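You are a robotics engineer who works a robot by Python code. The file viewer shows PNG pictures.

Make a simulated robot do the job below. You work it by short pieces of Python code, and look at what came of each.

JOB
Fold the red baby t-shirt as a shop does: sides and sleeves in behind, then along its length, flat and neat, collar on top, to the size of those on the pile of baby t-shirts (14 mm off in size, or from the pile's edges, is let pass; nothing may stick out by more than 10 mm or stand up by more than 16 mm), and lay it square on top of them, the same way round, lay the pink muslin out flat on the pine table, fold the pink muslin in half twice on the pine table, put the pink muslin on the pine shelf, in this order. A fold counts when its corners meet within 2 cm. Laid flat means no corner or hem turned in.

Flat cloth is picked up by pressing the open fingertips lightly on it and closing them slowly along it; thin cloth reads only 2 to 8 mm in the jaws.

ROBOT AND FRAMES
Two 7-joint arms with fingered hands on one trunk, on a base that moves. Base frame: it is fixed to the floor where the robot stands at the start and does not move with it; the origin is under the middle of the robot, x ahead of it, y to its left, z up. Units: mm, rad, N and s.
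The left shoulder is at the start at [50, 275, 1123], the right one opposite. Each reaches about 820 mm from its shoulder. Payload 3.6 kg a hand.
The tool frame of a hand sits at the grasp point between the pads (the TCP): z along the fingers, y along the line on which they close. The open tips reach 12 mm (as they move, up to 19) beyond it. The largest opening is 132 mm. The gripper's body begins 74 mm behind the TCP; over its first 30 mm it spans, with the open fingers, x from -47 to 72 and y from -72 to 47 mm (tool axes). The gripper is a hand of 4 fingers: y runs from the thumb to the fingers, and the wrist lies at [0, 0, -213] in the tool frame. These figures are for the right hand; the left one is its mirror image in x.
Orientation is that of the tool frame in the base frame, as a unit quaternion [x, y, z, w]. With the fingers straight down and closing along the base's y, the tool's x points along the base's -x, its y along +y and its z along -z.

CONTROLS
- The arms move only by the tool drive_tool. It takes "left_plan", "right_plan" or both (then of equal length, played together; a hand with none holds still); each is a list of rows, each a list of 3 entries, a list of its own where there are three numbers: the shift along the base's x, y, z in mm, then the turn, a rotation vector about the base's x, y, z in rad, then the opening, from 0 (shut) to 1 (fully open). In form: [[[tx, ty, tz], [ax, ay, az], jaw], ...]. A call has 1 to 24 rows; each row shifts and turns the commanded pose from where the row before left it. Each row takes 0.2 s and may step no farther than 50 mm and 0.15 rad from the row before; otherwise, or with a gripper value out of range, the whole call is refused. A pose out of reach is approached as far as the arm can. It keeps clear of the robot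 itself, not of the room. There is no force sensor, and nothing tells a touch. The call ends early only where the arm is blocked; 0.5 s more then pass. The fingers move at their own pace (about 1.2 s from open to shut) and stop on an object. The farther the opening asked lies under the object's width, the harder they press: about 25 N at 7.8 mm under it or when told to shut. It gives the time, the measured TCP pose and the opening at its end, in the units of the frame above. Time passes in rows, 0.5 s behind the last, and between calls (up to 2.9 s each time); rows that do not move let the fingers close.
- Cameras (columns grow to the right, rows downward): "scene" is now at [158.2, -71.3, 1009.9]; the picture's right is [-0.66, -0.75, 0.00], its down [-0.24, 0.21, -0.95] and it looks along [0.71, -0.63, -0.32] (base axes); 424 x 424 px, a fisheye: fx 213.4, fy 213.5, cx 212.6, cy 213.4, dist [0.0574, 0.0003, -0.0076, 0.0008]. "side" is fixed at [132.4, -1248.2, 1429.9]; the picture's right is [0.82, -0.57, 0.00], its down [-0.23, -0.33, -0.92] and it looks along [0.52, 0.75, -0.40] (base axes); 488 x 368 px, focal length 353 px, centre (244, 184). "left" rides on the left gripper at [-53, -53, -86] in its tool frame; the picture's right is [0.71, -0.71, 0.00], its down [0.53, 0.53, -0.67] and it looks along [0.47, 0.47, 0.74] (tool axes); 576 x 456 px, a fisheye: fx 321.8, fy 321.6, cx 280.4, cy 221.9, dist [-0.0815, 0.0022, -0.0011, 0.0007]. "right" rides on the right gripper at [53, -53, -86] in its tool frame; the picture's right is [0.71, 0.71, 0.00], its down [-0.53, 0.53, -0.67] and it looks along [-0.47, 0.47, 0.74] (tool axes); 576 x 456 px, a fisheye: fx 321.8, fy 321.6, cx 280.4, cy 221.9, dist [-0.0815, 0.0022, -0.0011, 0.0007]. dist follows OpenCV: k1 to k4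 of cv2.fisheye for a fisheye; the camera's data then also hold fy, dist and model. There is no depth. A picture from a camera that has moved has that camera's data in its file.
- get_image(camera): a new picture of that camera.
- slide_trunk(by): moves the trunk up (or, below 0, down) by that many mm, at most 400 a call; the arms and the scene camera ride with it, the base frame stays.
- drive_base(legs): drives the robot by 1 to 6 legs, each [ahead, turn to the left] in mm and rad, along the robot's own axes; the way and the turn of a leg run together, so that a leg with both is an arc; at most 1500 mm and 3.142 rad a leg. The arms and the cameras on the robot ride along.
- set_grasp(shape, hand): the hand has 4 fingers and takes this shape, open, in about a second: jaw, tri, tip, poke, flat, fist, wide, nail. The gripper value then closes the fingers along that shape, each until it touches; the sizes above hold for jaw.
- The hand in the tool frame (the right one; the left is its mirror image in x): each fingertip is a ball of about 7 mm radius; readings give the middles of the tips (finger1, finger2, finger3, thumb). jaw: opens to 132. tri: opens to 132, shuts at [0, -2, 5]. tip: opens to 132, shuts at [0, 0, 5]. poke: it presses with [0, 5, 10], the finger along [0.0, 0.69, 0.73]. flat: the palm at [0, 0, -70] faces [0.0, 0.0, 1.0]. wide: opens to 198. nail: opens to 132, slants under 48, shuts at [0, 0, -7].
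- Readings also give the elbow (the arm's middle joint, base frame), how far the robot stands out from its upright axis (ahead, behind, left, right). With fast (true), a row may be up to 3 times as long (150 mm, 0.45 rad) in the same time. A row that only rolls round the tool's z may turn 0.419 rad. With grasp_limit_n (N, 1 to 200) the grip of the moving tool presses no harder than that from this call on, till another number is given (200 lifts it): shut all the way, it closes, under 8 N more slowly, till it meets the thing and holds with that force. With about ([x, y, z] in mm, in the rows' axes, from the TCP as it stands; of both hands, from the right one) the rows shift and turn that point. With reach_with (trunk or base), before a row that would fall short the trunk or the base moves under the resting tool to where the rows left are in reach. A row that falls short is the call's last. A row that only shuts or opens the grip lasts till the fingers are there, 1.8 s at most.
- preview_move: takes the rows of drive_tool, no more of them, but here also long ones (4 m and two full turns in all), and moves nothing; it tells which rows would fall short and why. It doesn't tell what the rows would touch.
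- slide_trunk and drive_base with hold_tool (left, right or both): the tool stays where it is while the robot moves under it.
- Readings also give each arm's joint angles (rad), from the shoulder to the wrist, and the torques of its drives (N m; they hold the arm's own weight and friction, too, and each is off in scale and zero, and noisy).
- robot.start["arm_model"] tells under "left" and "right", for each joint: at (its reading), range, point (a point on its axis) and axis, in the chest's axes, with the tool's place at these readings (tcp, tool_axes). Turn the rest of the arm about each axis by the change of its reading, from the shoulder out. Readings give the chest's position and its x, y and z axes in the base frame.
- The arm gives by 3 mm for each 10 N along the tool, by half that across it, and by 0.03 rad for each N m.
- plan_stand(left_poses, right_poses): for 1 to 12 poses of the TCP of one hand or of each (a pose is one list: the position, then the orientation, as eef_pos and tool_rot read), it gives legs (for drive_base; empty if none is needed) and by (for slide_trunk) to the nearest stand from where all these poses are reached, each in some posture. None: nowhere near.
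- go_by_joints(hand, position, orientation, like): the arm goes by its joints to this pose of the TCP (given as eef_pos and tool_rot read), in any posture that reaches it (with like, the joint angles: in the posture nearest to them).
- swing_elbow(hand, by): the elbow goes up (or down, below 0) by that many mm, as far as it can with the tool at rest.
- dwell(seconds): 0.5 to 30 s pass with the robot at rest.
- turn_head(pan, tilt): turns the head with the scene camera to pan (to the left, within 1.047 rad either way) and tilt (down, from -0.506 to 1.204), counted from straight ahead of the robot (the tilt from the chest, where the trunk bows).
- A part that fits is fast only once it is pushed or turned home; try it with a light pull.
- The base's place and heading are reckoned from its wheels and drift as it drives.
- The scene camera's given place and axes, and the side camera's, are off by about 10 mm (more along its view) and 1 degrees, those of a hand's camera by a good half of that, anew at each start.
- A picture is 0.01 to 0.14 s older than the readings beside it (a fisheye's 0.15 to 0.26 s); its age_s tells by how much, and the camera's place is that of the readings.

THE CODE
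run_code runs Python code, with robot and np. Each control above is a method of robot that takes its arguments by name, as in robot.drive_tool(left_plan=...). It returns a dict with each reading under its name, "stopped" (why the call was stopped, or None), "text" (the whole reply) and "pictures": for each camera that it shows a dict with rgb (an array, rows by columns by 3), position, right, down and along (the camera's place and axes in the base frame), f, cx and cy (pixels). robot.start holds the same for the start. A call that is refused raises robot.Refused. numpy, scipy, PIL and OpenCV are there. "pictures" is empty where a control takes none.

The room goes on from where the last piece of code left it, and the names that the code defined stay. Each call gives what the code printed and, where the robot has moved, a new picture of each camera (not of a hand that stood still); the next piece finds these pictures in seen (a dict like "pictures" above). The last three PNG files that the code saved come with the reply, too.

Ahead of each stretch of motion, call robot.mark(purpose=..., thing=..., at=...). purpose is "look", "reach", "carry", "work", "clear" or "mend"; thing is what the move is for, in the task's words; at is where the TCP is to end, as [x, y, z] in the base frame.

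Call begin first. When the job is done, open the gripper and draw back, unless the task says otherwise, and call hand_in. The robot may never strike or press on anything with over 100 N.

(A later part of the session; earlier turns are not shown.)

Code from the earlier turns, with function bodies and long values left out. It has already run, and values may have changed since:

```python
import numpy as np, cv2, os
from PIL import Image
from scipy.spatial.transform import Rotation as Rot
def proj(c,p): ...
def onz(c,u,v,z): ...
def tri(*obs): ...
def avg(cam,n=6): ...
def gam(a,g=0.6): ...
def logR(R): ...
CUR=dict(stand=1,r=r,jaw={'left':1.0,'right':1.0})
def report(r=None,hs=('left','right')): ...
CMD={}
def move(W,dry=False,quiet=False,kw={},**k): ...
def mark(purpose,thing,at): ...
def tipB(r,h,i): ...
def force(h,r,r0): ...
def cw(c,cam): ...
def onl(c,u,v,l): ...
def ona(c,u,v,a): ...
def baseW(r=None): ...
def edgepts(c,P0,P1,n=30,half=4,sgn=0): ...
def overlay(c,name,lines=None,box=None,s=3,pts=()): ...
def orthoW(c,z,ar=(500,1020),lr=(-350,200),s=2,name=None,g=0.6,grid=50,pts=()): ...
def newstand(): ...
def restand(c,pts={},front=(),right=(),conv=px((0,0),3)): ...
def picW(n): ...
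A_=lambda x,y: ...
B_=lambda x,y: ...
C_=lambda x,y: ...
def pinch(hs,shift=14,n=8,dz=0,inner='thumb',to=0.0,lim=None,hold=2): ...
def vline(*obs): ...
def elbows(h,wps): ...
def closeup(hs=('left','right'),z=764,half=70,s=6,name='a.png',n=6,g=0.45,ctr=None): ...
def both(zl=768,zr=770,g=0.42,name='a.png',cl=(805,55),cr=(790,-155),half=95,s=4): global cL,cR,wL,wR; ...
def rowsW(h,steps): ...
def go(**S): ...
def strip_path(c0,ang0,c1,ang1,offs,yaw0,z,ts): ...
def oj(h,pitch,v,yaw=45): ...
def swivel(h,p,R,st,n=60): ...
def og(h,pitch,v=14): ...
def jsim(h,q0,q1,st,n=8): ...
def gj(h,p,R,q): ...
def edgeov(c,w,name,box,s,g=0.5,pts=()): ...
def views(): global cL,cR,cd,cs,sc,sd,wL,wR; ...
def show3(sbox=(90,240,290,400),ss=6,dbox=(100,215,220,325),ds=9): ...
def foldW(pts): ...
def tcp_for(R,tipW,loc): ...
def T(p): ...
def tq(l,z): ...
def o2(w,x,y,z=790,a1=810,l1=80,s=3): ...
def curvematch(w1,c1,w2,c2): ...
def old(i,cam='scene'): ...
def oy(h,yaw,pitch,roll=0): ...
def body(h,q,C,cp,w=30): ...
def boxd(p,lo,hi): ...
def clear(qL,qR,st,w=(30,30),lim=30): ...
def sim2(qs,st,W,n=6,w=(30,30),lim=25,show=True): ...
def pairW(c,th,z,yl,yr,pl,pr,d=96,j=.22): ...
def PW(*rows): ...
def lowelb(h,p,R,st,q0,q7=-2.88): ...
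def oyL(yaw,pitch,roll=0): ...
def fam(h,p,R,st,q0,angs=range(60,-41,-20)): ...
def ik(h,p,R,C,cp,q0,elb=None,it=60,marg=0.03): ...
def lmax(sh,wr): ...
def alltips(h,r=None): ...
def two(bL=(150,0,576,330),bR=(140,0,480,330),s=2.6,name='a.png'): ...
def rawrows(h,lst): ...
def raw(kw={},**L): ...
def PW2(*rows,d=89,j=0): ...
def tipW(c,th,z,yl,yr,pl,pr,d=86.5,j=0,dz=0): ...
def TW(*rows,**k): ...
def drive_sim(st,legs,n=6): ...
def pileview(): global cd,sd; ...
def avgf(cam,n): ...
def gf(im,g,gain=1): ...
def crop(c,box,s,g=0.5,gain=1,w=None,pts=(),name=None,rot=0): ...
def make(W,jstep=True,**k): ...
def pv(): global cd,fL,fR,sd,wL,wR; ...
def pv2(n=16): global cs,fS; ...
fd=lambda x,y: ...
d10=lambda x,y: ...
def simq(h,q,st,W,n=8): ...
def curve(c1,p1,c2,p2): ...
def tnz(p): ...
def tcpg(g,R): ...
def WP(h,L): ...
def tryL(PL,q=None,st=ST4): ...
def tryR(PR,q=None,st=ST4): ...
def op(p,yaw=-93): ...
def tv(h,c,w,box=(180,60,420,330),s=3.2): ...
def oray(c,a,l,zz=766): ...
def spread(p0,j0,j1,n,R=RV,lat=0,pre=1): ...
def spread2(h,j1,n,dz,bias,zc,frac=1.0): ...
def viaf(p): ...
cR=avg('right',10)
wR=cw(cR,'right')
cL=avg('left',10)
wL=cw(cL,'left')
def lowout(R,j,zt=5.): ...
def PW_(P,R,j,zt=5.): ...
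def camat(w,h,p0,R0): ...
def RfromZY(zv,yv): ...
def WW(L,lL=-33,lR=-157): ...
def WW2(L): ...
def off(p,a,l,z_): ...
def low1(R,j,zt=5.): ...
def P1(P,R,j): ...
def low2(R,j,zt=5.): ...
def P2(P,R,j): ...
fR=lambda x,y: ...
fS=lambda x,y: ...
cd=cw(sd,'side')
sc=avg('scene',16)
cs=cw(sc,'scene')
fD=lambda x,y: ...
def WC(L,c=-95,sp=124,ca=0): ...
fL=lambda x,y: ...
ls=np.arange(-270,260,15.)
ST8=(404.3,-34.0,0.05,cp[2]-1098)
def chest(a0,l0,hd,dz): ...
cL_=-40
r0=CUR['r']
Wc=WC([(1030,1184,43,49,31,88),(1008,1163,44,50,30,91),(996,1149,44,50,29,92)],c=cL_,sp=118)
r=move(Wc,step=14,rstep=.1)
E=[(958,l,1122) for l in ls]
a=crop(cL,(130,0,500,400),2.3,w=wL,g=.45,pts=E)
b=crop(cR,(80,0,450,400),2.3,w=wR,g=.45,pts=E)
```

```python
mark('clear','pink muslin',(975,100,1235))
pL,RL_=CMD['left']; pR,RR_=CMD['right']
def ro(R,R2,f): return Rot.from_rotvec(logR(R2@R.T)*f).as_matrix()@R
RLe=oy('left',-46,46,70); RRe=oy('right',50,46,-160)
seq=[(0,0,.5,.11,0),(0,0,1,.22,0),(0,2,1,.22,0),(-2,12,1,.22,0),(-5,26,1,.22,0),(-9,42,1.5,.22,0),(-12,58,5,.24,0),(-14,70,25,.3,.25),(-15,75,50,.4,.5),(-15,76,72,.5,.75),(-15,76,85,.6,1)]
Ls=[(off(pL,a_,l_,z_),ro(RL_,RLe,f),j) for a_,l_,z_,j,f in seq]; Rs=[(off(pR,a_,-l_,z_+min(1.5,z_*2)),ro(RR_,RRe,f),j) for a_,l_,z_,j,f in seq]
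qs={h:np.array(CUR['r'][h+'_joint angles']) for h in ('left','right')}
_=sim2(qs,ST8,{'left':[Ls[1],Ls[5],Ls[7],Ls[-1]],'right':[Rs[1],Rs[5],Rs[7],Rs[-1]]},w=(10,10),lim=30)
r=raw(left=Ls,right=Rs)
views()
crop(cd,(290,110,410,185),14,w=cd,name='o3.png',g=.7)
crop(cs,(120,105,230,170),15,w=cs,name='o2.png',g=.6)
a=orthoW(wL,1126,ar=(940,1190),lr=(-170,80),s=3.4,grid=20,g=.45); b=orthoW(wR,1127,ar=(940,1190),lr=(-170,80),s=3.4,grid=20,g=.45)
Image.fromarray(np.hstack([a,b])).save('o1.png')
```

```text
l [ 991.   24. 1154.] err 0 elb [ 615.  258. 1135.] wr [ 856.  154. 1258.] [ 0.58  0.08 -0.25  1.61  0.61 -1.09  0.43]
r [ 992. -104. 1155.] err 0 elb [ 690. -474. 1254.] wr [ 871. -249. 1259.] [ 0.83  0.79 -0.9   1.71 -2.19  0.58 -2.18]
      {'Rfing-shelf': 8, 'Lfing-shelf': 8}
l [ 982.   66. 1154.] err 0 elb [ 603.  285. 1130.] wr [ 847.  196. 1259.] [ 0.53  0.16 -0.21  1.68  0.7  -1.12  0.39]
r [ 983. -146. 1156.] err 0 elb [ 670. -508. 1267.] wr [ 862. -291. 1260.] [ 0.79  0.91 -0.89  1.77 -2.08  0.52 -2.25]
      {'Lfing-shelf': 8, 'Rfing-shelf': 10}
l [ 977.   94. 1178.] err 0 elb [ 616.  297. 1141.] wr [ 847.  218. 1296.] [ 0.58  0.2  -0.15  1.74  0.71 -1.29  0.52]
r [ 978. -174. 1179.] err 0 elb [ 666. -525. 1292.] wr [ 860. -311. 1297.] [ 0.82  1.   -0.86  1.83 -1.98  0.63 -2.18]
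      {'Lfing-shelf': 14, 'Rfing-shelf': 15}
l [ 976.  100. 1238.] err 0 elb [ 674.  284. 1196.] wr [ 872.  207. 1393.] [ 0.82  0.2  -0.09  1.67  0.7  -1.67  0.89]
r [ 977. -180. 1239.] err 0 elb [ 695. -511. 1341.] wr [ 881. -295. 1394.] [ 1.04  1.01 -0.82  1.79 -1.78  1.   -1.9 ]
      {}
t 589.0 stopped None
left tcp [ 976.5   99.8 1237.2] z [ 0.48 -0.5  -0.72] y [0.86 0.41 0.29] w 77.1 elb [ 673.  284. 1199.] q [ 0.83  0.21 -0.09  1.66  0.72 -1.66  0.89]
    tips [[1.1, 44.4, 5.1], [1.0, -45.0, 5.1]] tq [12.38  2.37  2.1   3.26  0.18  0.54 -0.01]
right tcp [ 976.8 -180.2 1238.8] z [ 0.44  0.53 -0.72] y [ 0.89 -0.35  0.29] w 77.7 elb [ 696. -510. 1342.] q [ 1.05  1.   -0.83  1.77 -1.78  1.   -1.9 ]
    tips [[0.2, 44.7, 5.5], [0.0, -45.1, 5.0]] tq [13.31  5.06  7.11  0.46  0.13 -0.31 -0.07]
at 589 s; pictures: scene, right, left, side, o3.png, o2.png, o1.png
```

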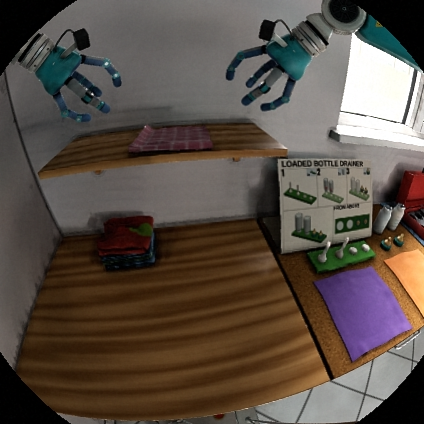

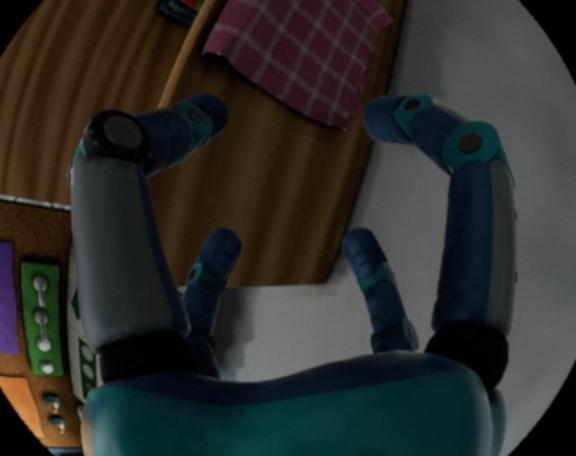

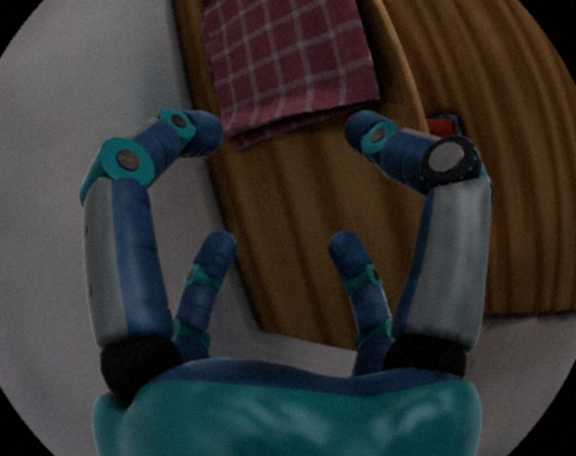

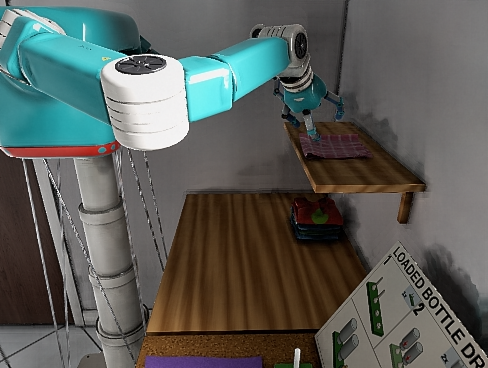

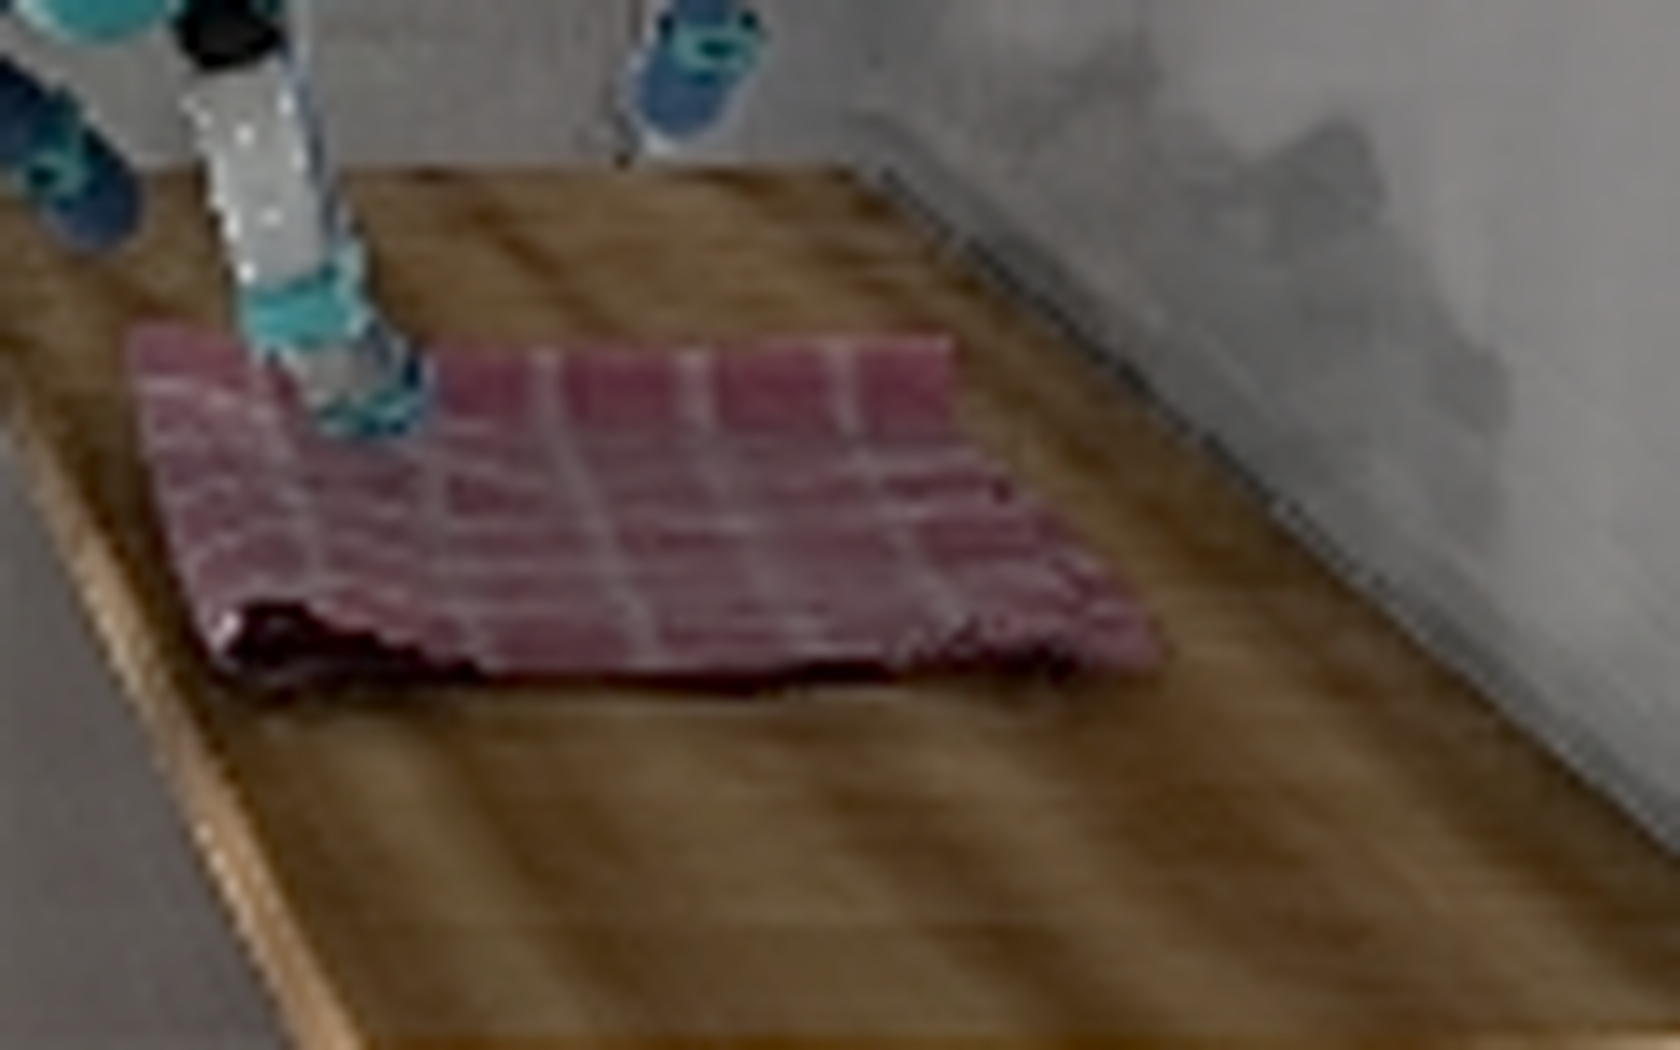

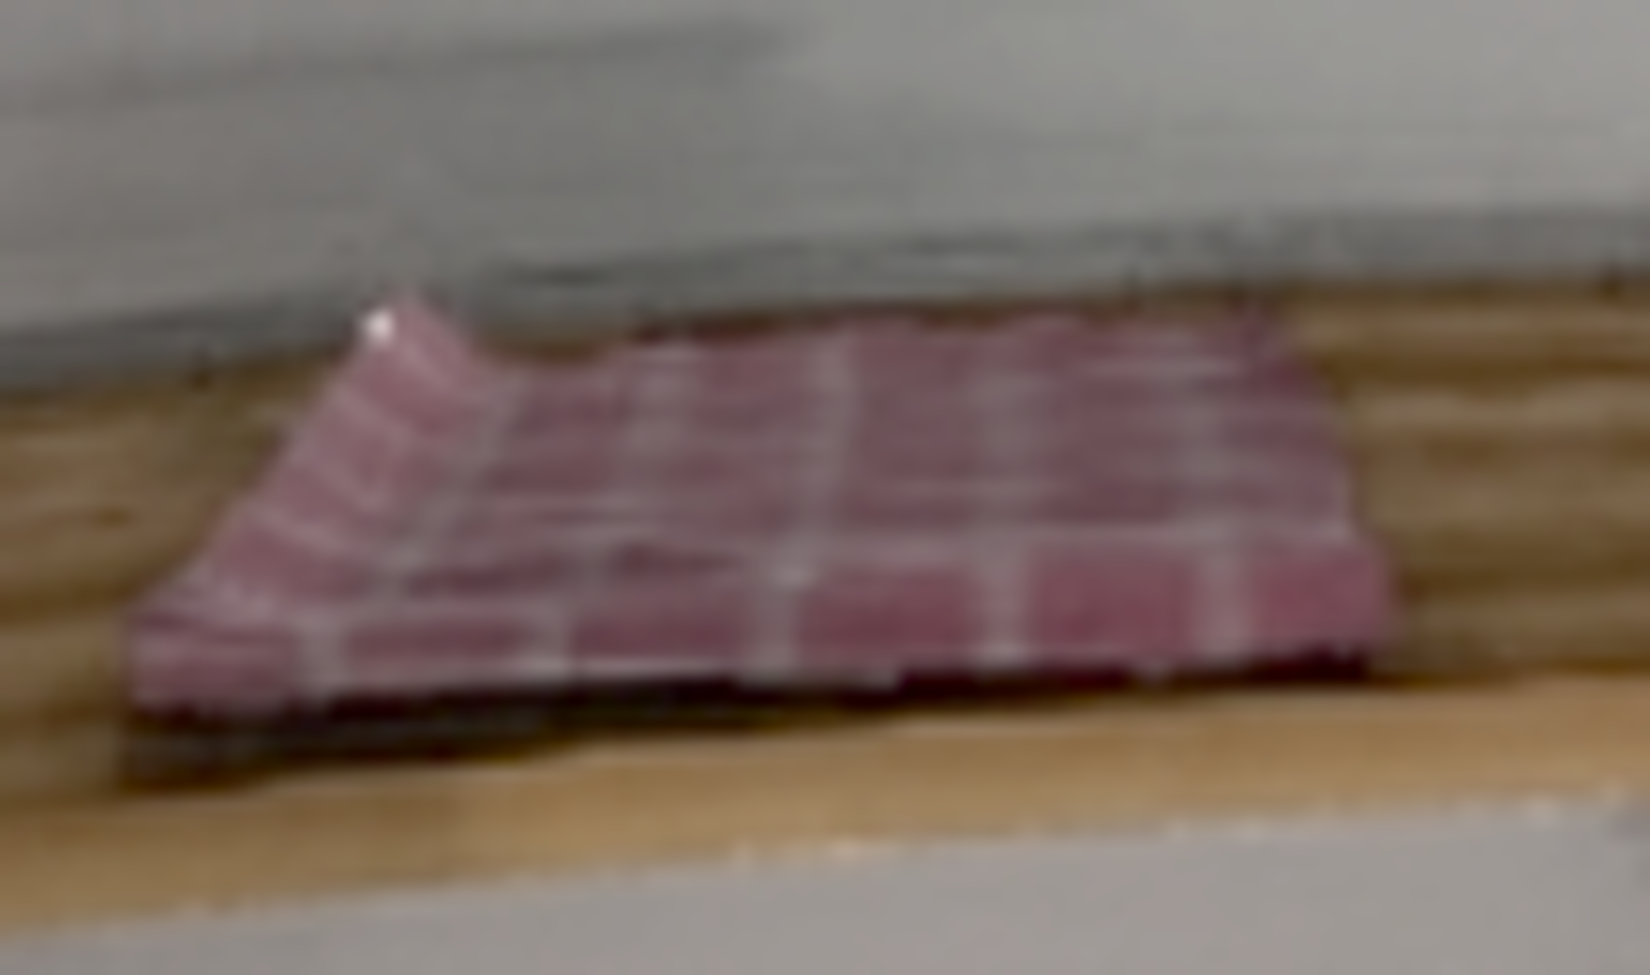

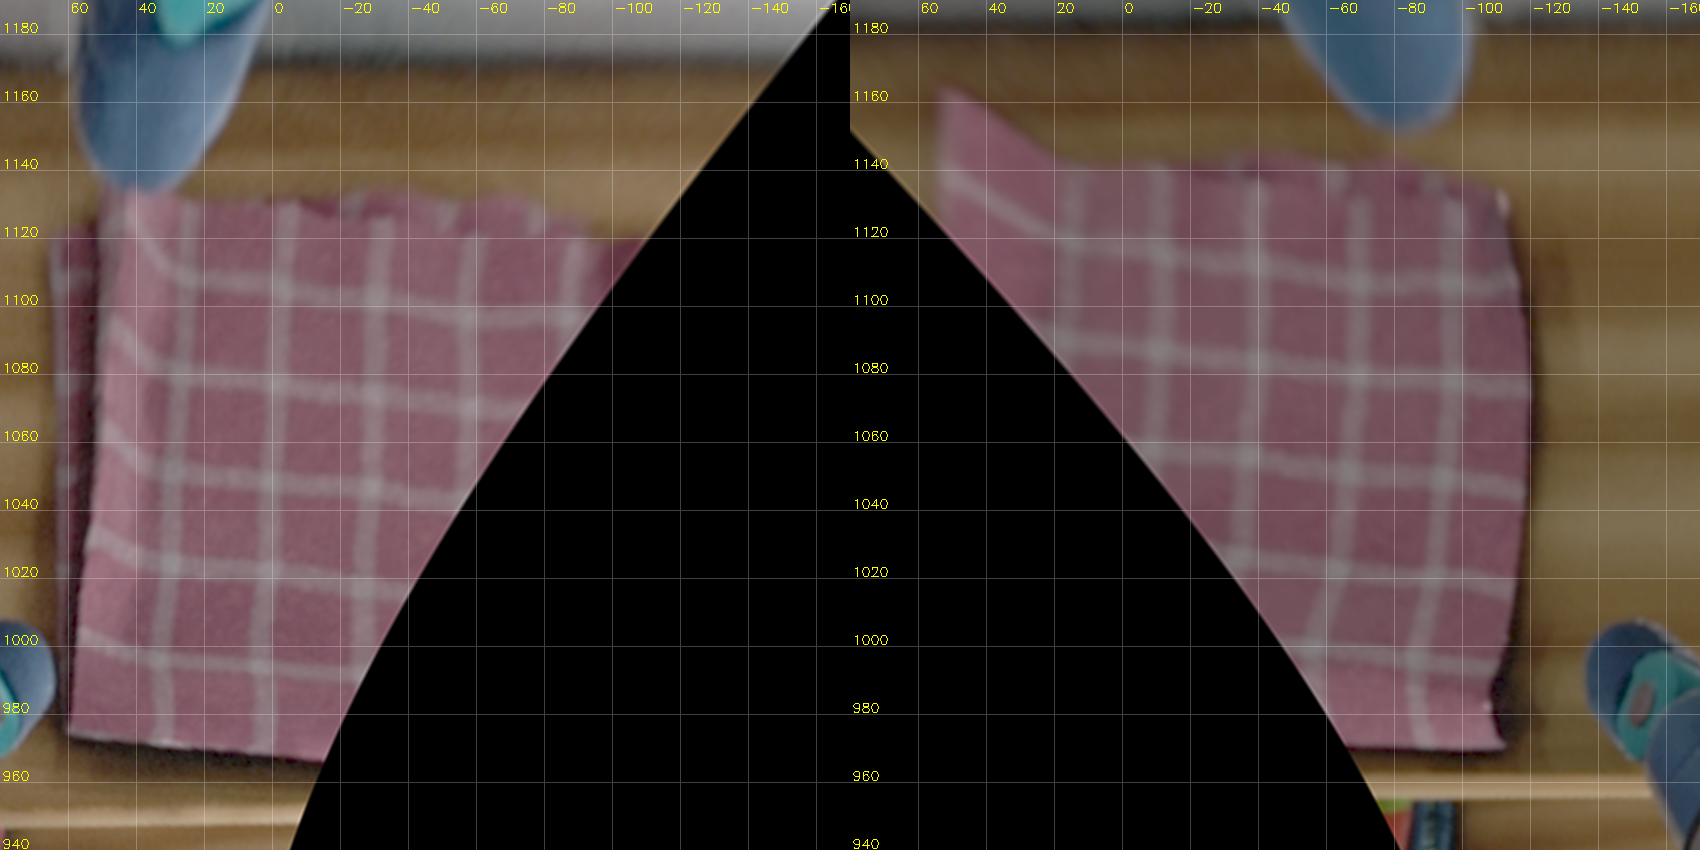

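```python
sd=avg('side',24); cd=cw(sd,'side'); cR=avg('right',16); wR=cw(cR,'right'); cL=avg('left',16); wL=cw(cL,'left')
crop(cd,(345,128,385,166),30,name='o1.png',g=.55)
crop(cR,(300,0,410,145),8,name='o2.png',g=.45,gain=1.3)
crop(cL,(190,60,310,165),11,name='o3.png',g=.45,gain=1.3);
```

```text
at 589 s; pictures: o1.png, o2.png, o3.png
```

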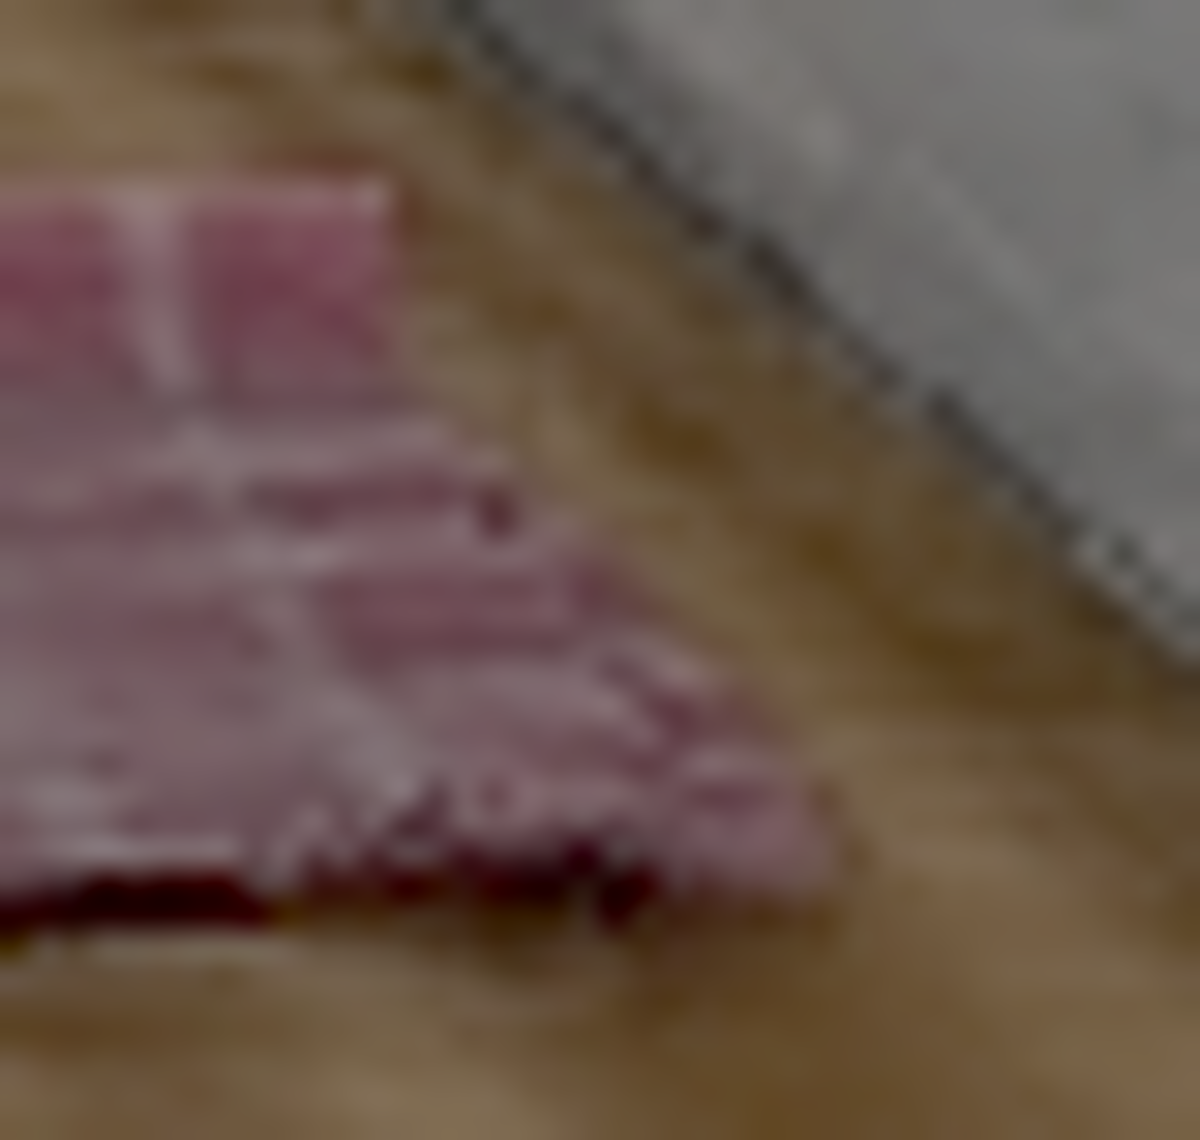

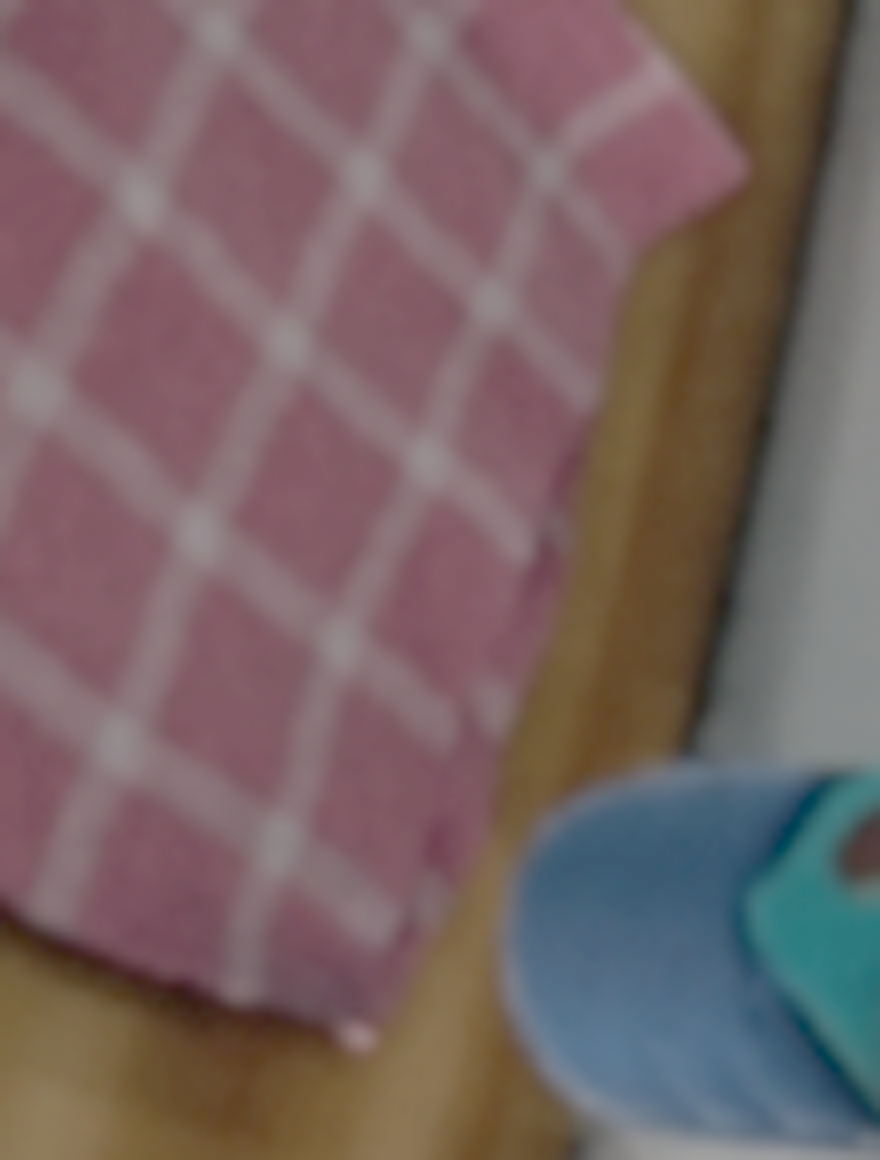

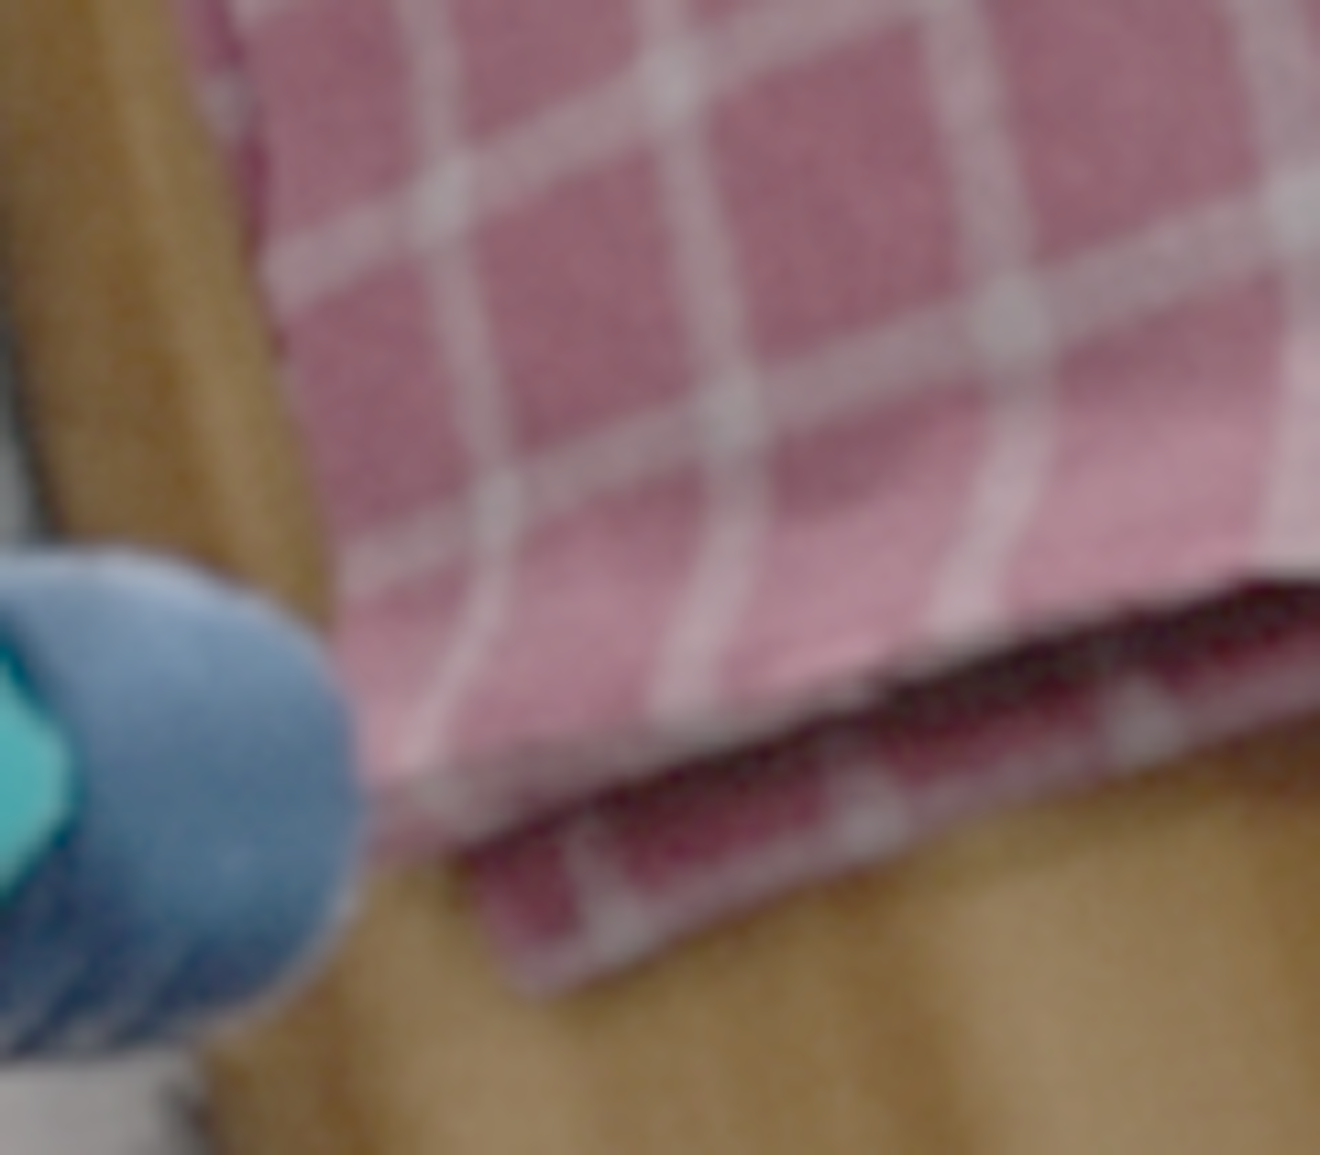

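```python
fD=lambda x,y:(cd,345+(x+.5)/30-.5,128+(y+.5)/30-.5); fR=lambda x,y:(wR,300+(x+.5)/8-.5,(y+.5)/8-.5); fL=lambda x,y:(wL,190+(x+.5)/11-.5,60+(y+.5)/11-.5); fS=lambda x,y:(cs,120+(x+.5)/15-.5,105+(y+.5)/15-.5)
print('flap left corner',tri(fD(390,190),fR(750,168),fS(410,295)),tri(fR(750,168),fD(390,190)))
print('edge s1 top',tri(fD(150,195),fR(662,75),fL(420,770)),tri(fR(662,75),fL(420,770)))
print('cross 1,1',tri(fD(200,440),fR(548,170),fL(500,515)),tri(fR(548,170),fL(500,515)))
print('cross 1,2',tri(fR(492,305),fL(440,205)))
print('cross 2,1',tri(fR(428,38),fL(735,410)))
for z_ in (1122,1125,1128): print(z_,'lower left',onz(*fL(535,1000),z_).round(1),'cross11 L',onz(*fL(500,515),z_).round(1),'side far corner',onz(*fD(840,885),z_).round(1),'side other',onz(*fD(625,915),z_).round(1))
print('top right corner', tri(fR(355,1040),fD(660,830)), tri(fR(355,1040),fS(1255,310)))
print('s1 right end', tri(fR(242,995),fD(430,790)),'cross 1,5',tri(fR(278,848),fD(375,735)))
```

```text
flap left corner (array([1141.51,   36.18, 1140.36]), [2.6, 2.9, 1.7]) (array([1138.69,   31.  , 1142.14]), [2.2, 2.2])
edge s1 top (array([1121.24,   42.24, 1134.91]), [3.1, 5.9, 4.3]) (array([1128.  ,   43.34, 1129.73]), [3.9, 3.9])
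cross 1,1 (array([1121.31,   21.66, 1118.8 ]), [1.9, 5.2, 3.6]) (array([1124.22,   21.93, 1117.27]), [4.2, 4.2])
cross 1,2 (array([1119.56,   -7.12, 1118.75]), [3.8, 3.8])
cross 2,1 (array([1093.31,   23.02, 1118.01]), [4.4, 4.4])
1122 lower left [1124.1   65.6 1122. ] cross11 L [1112.8   24.6 1122. ] side far corner [1131.6 -115.5 1122. ] side other [1111.2 -122.6 1122. ]
1125 lower left [1120.7   65.9 1125. ] cross11 L [1109.6   25.5 1125. ] side far corner [1128.2 -123.9 1125. ] side other [1108. -131. 1125.]
1128 lower left [1117.2   66.1 1128. ] cross11 L [1106.3   26.4 1128. ] side far corner [1124.8 -132.3 1128. ] side other [1104.7 -139.3 1128. ]
top right corner (array([1118.67, -115.16, 1130.44]), [4.5, 4.5]) (array([1127.78, -111.91, 1130.05]), [1.7, 1.7])
s1 right end (array([1096.92, -118.13, 1133.53]), [2.7, 2.7]) cross 1,5 (array([1097.9 , -100.11, 1131.9 ]), [2.3, 2.3])
at 589 s; pictures: none, as the robot has not moved
```

```python
qs={h:np.array(CUR['r'][h+'_joint angles']) for h in ('left','right')}
RV=oy('right',48,32,-40); LV=oy('left',-38,38,-35)
print('camR',(RV@np.array([53,-53,-86])).round(),'camL',(LV@np.array([-53,-53,-86])).round())
_=sim2(qs,ST8,{'left':[(np.array([1030.,100,1215]),oy('left',-42,42,20),.5),(np.array([1095.,85,1180]),LV,.4)],'right':[(np.array([1030.,-175,1215]),oy('right',49,39,-100),.5),(np.array([1100.,-150,1178]),RV,.5)]},lim=45)
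```

```text
camR [ 11. -74.  86.] camL [  3.  52. 101.]
l [1030.  100. 1215.] err 0 elb [ 675.  232. 1194.] wr [ 911.  207. 1359.] [ 0.85  0.02  0.11  1.47  0.49 -1.55  1.55]
r [1030. -175. 1215.] err 0 elb [ 703. -485. 1298.] wr [ 920. -301. 1350.] [ 0.95  0.86 -0.74  1.58 -1.84  0.9  -1.03]
      {}
l [1095.   85. 1180.] err 0 elb [ 687.  183. 1221.] wr [ 962.  189. 1312.] [ 0.98 -0.15  0.4   1.12  0.27 -1.27  2.28]
r [1100. -150. 1178.] err 0 elb [ 723. -418. 1259.] wr [ 978. -285. 1292.] [ 0.94  0.6  -0.63  1.19 -1.83  0.77 -0.3 ]
      {'Rfing-shelf': 12, 'Lfing-shelf': 22}
at 589 s; pictures: none, as the robot has not moved
```

```python
mark('look','pink muslin',(1100,-150,1180))
r=move({'left':[(np.array([1030.,100,1215]),oy('left',-42,42,20),.5),(np.array([1095.,85,1182]),LV,.45)],'right':[(np.array([1030.,-175,1215]),oy('right',49,39,-100),.5),(np.array([1100.,-152,1181]),RV,.5)]},step=30,rstep=.145,kw=dict(grasp_limit_n=2))
views()
crop(cR,(100,0,576,380),3,name='o1.png',g=.45,gain=1.3)
crop(cL,(100,0,576,380),3,name='o2.png',g=.45,gain=1.3)
a=orthoW(wL,1125,ar=(950,1190),lr=(-160,90),s=3.4,grid=20,g=.45); b=orthoW(wR,1126,ar=(950,1190),lr=(-160,90),s=3.4,grid=20,g=.45)
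Image.fromarray(np.hstack([a,b])).save('o3.png')
```

```text
t 592.7 stopped None
left tcp [1095.4   85.1 1181.1] z [ 0.62 -0.48 -0.62] y [-0.37  0.51 -0.78] w 58.5 elb [ 687.  182. 1225.] q [ 0.99 -0.14  0.4   1.09  0.28 -1.27  2.29]
    tips [[0.0, 35.3, 4.1], [0.4, -35.7, 5.6]] tq [14.87  1.8  -1.16  3.78  0.28  0.46 -0.04]
right tcp [1101.3 -152.6 1180. ] z [ 0.57  0.63 -0.53] y [-0.42 -0.33 -0.84] w 66.9 elb [ 723. -417. 1263.] q [ 0.96  0.59 -0.64  1.17 -1.82  0.78 -0.3 ]
    tips [[0.4, 40.0, 5.9], [0.6, -40.1, 5.1]] tq [15.09  5.02  5.24  2.6   0.11 -0.4  -0.02]
at 593 s; pictures: scene, right, left, side, o1.png, o2.png, o3.png
```

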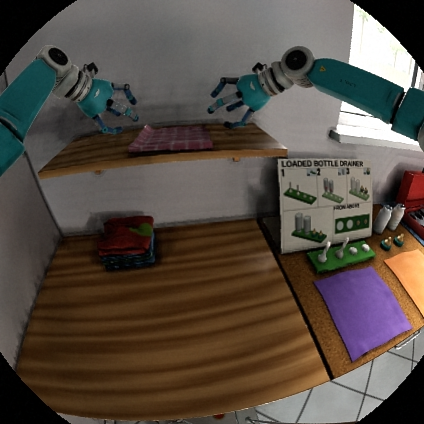

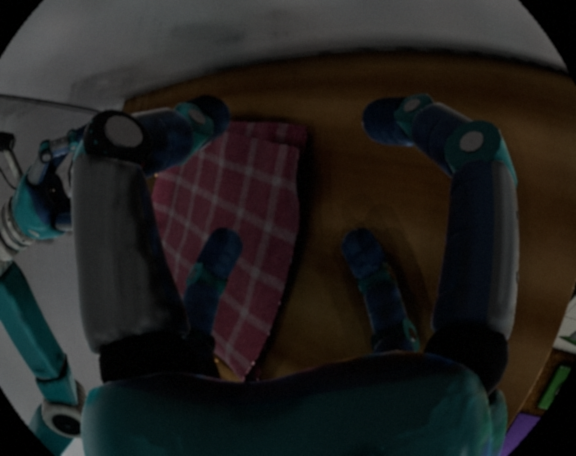

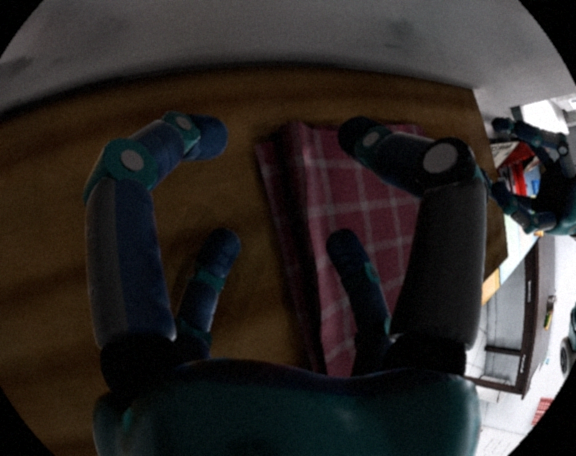

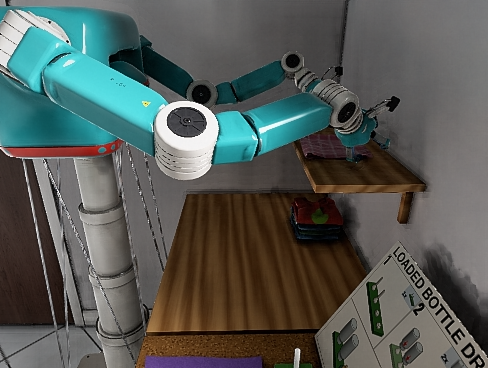

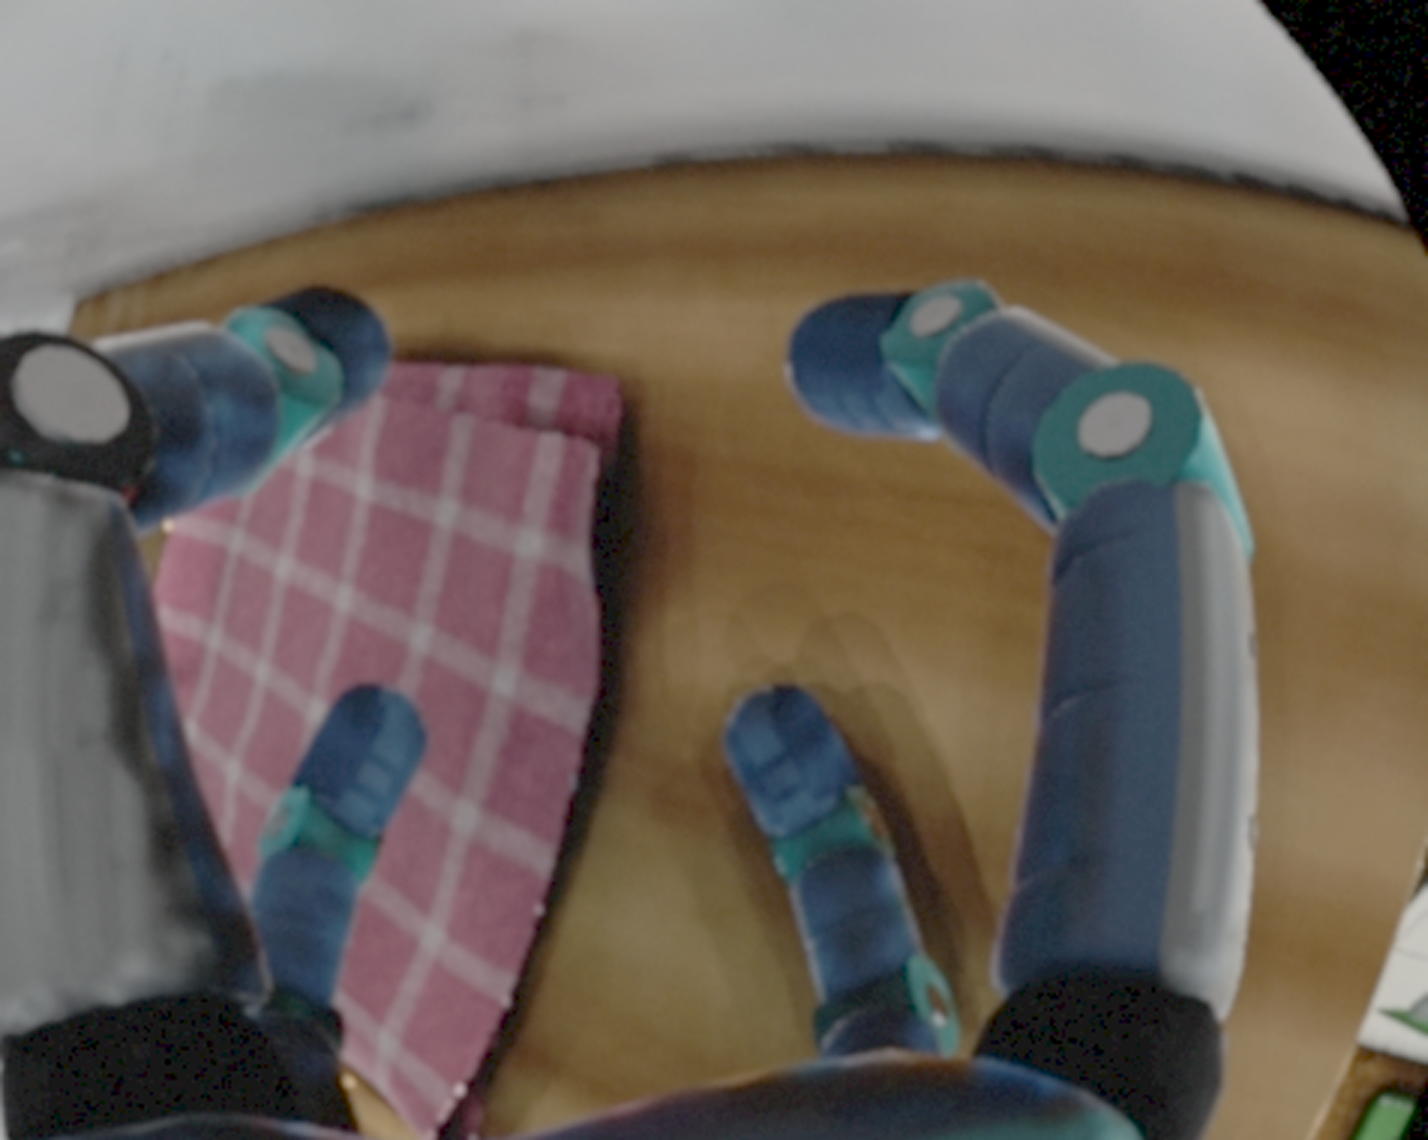

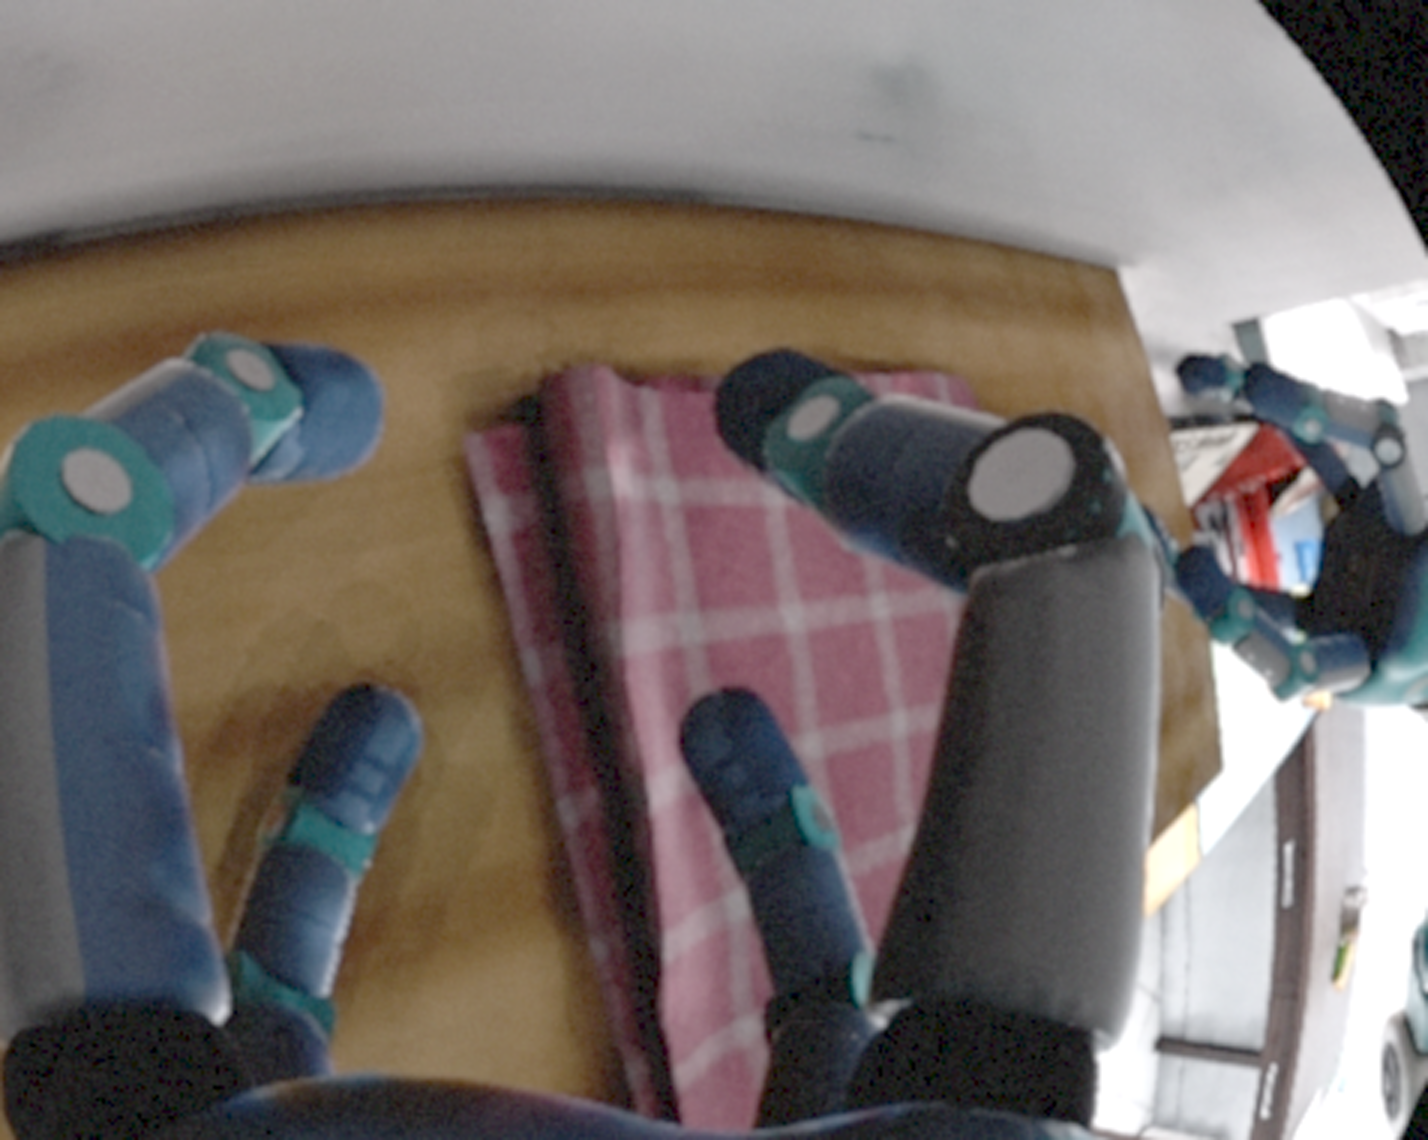

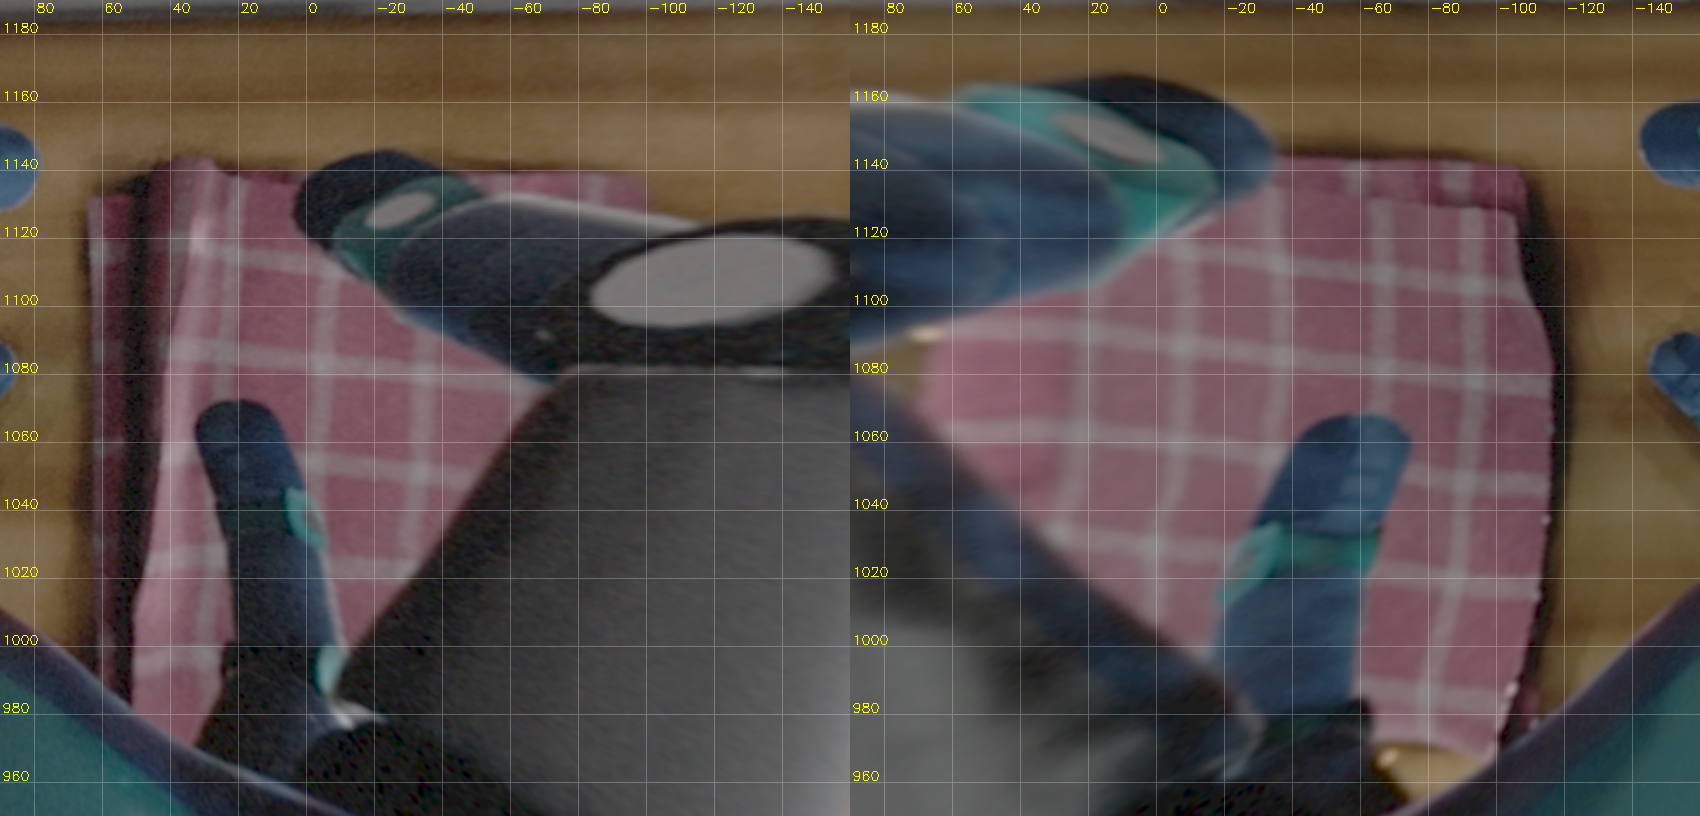

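```python
views()
report()
import inspect
```

```text
t 592.7 stopped None
left tcp [1095.4   85.1 1181.1] z [ 0.62 -0.48 -0.62] y [-0.37  0.51 -0.78] w 58.5 elb [ 687.  182. 1225.] q [ 0.99 -0.14  0.4   1.09  0.28 -1.27  2.29]
    tips [[0.0, 35.3, 4.1], [0.4, -35.7, 5.6]] tq [14.87  1.8  -1.16  3.78  0.28  0.46 -0.04]
right tcp [1101.3 -152.6 1180. ] z [ 0.57  0.63 -0.53] y [-0.42 -0.33 -0.84] w 66.9 elb [ 723. -417. 1263.] q [ 0.96  0.59 -0.64  1.17 -1.82  0.78 -0.3 ]
    tips [[0.4, 40.0, 5.9], [0.6, -40.1, 5.1]] tq [15.09  5.02  5.24  2.6   0.11 -0.4  -0.02]
at 593 s; pictures: none, as the robot has not moved
```

```python
a=orthoW(wL,1126,ar=(940,1200),lr=(-150,110),s=3.2,g=0.8,grid=20)
b=orthoW(wR,1126,ar=(940,1200),lr=(-150,110),s=3.2,g=0.8,grid=20)
Image.fromarray(np.hstack([a,b])).save('o.png')
Image.fromarray(np.hstack([cv2.resize(gam(cL['rgb'],0.8),None,fx=1.6,fy=1.6,interpolation=cv2.INTER_CUBIC),cv2.resize(gam(cR['rgb'],0.8),None,fx=1.6,fy=1.6,interpolation=cv2.INTER_CUBIC)])).save('h.png')
print(proj(cd,np.array([1050,-20,1125.])), proj(cs,np.array([1050,-20,1125.])))
Image.fromarray(np.hstack([cv2.resize(gam(sd['rgb'],0.8),None,fx=2,fy=2,interpolation=cv2.INTER_CUBIC),cv2.resize(gam(sc['rgb'],0.8),(736,736),interpolation=cv2.INTER_CUBIC)])).save('s.png')
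```

```text
[330.79 144.46] [168.16 138.02]
at 593 s; pictures: o.png, h.png, s.png
```

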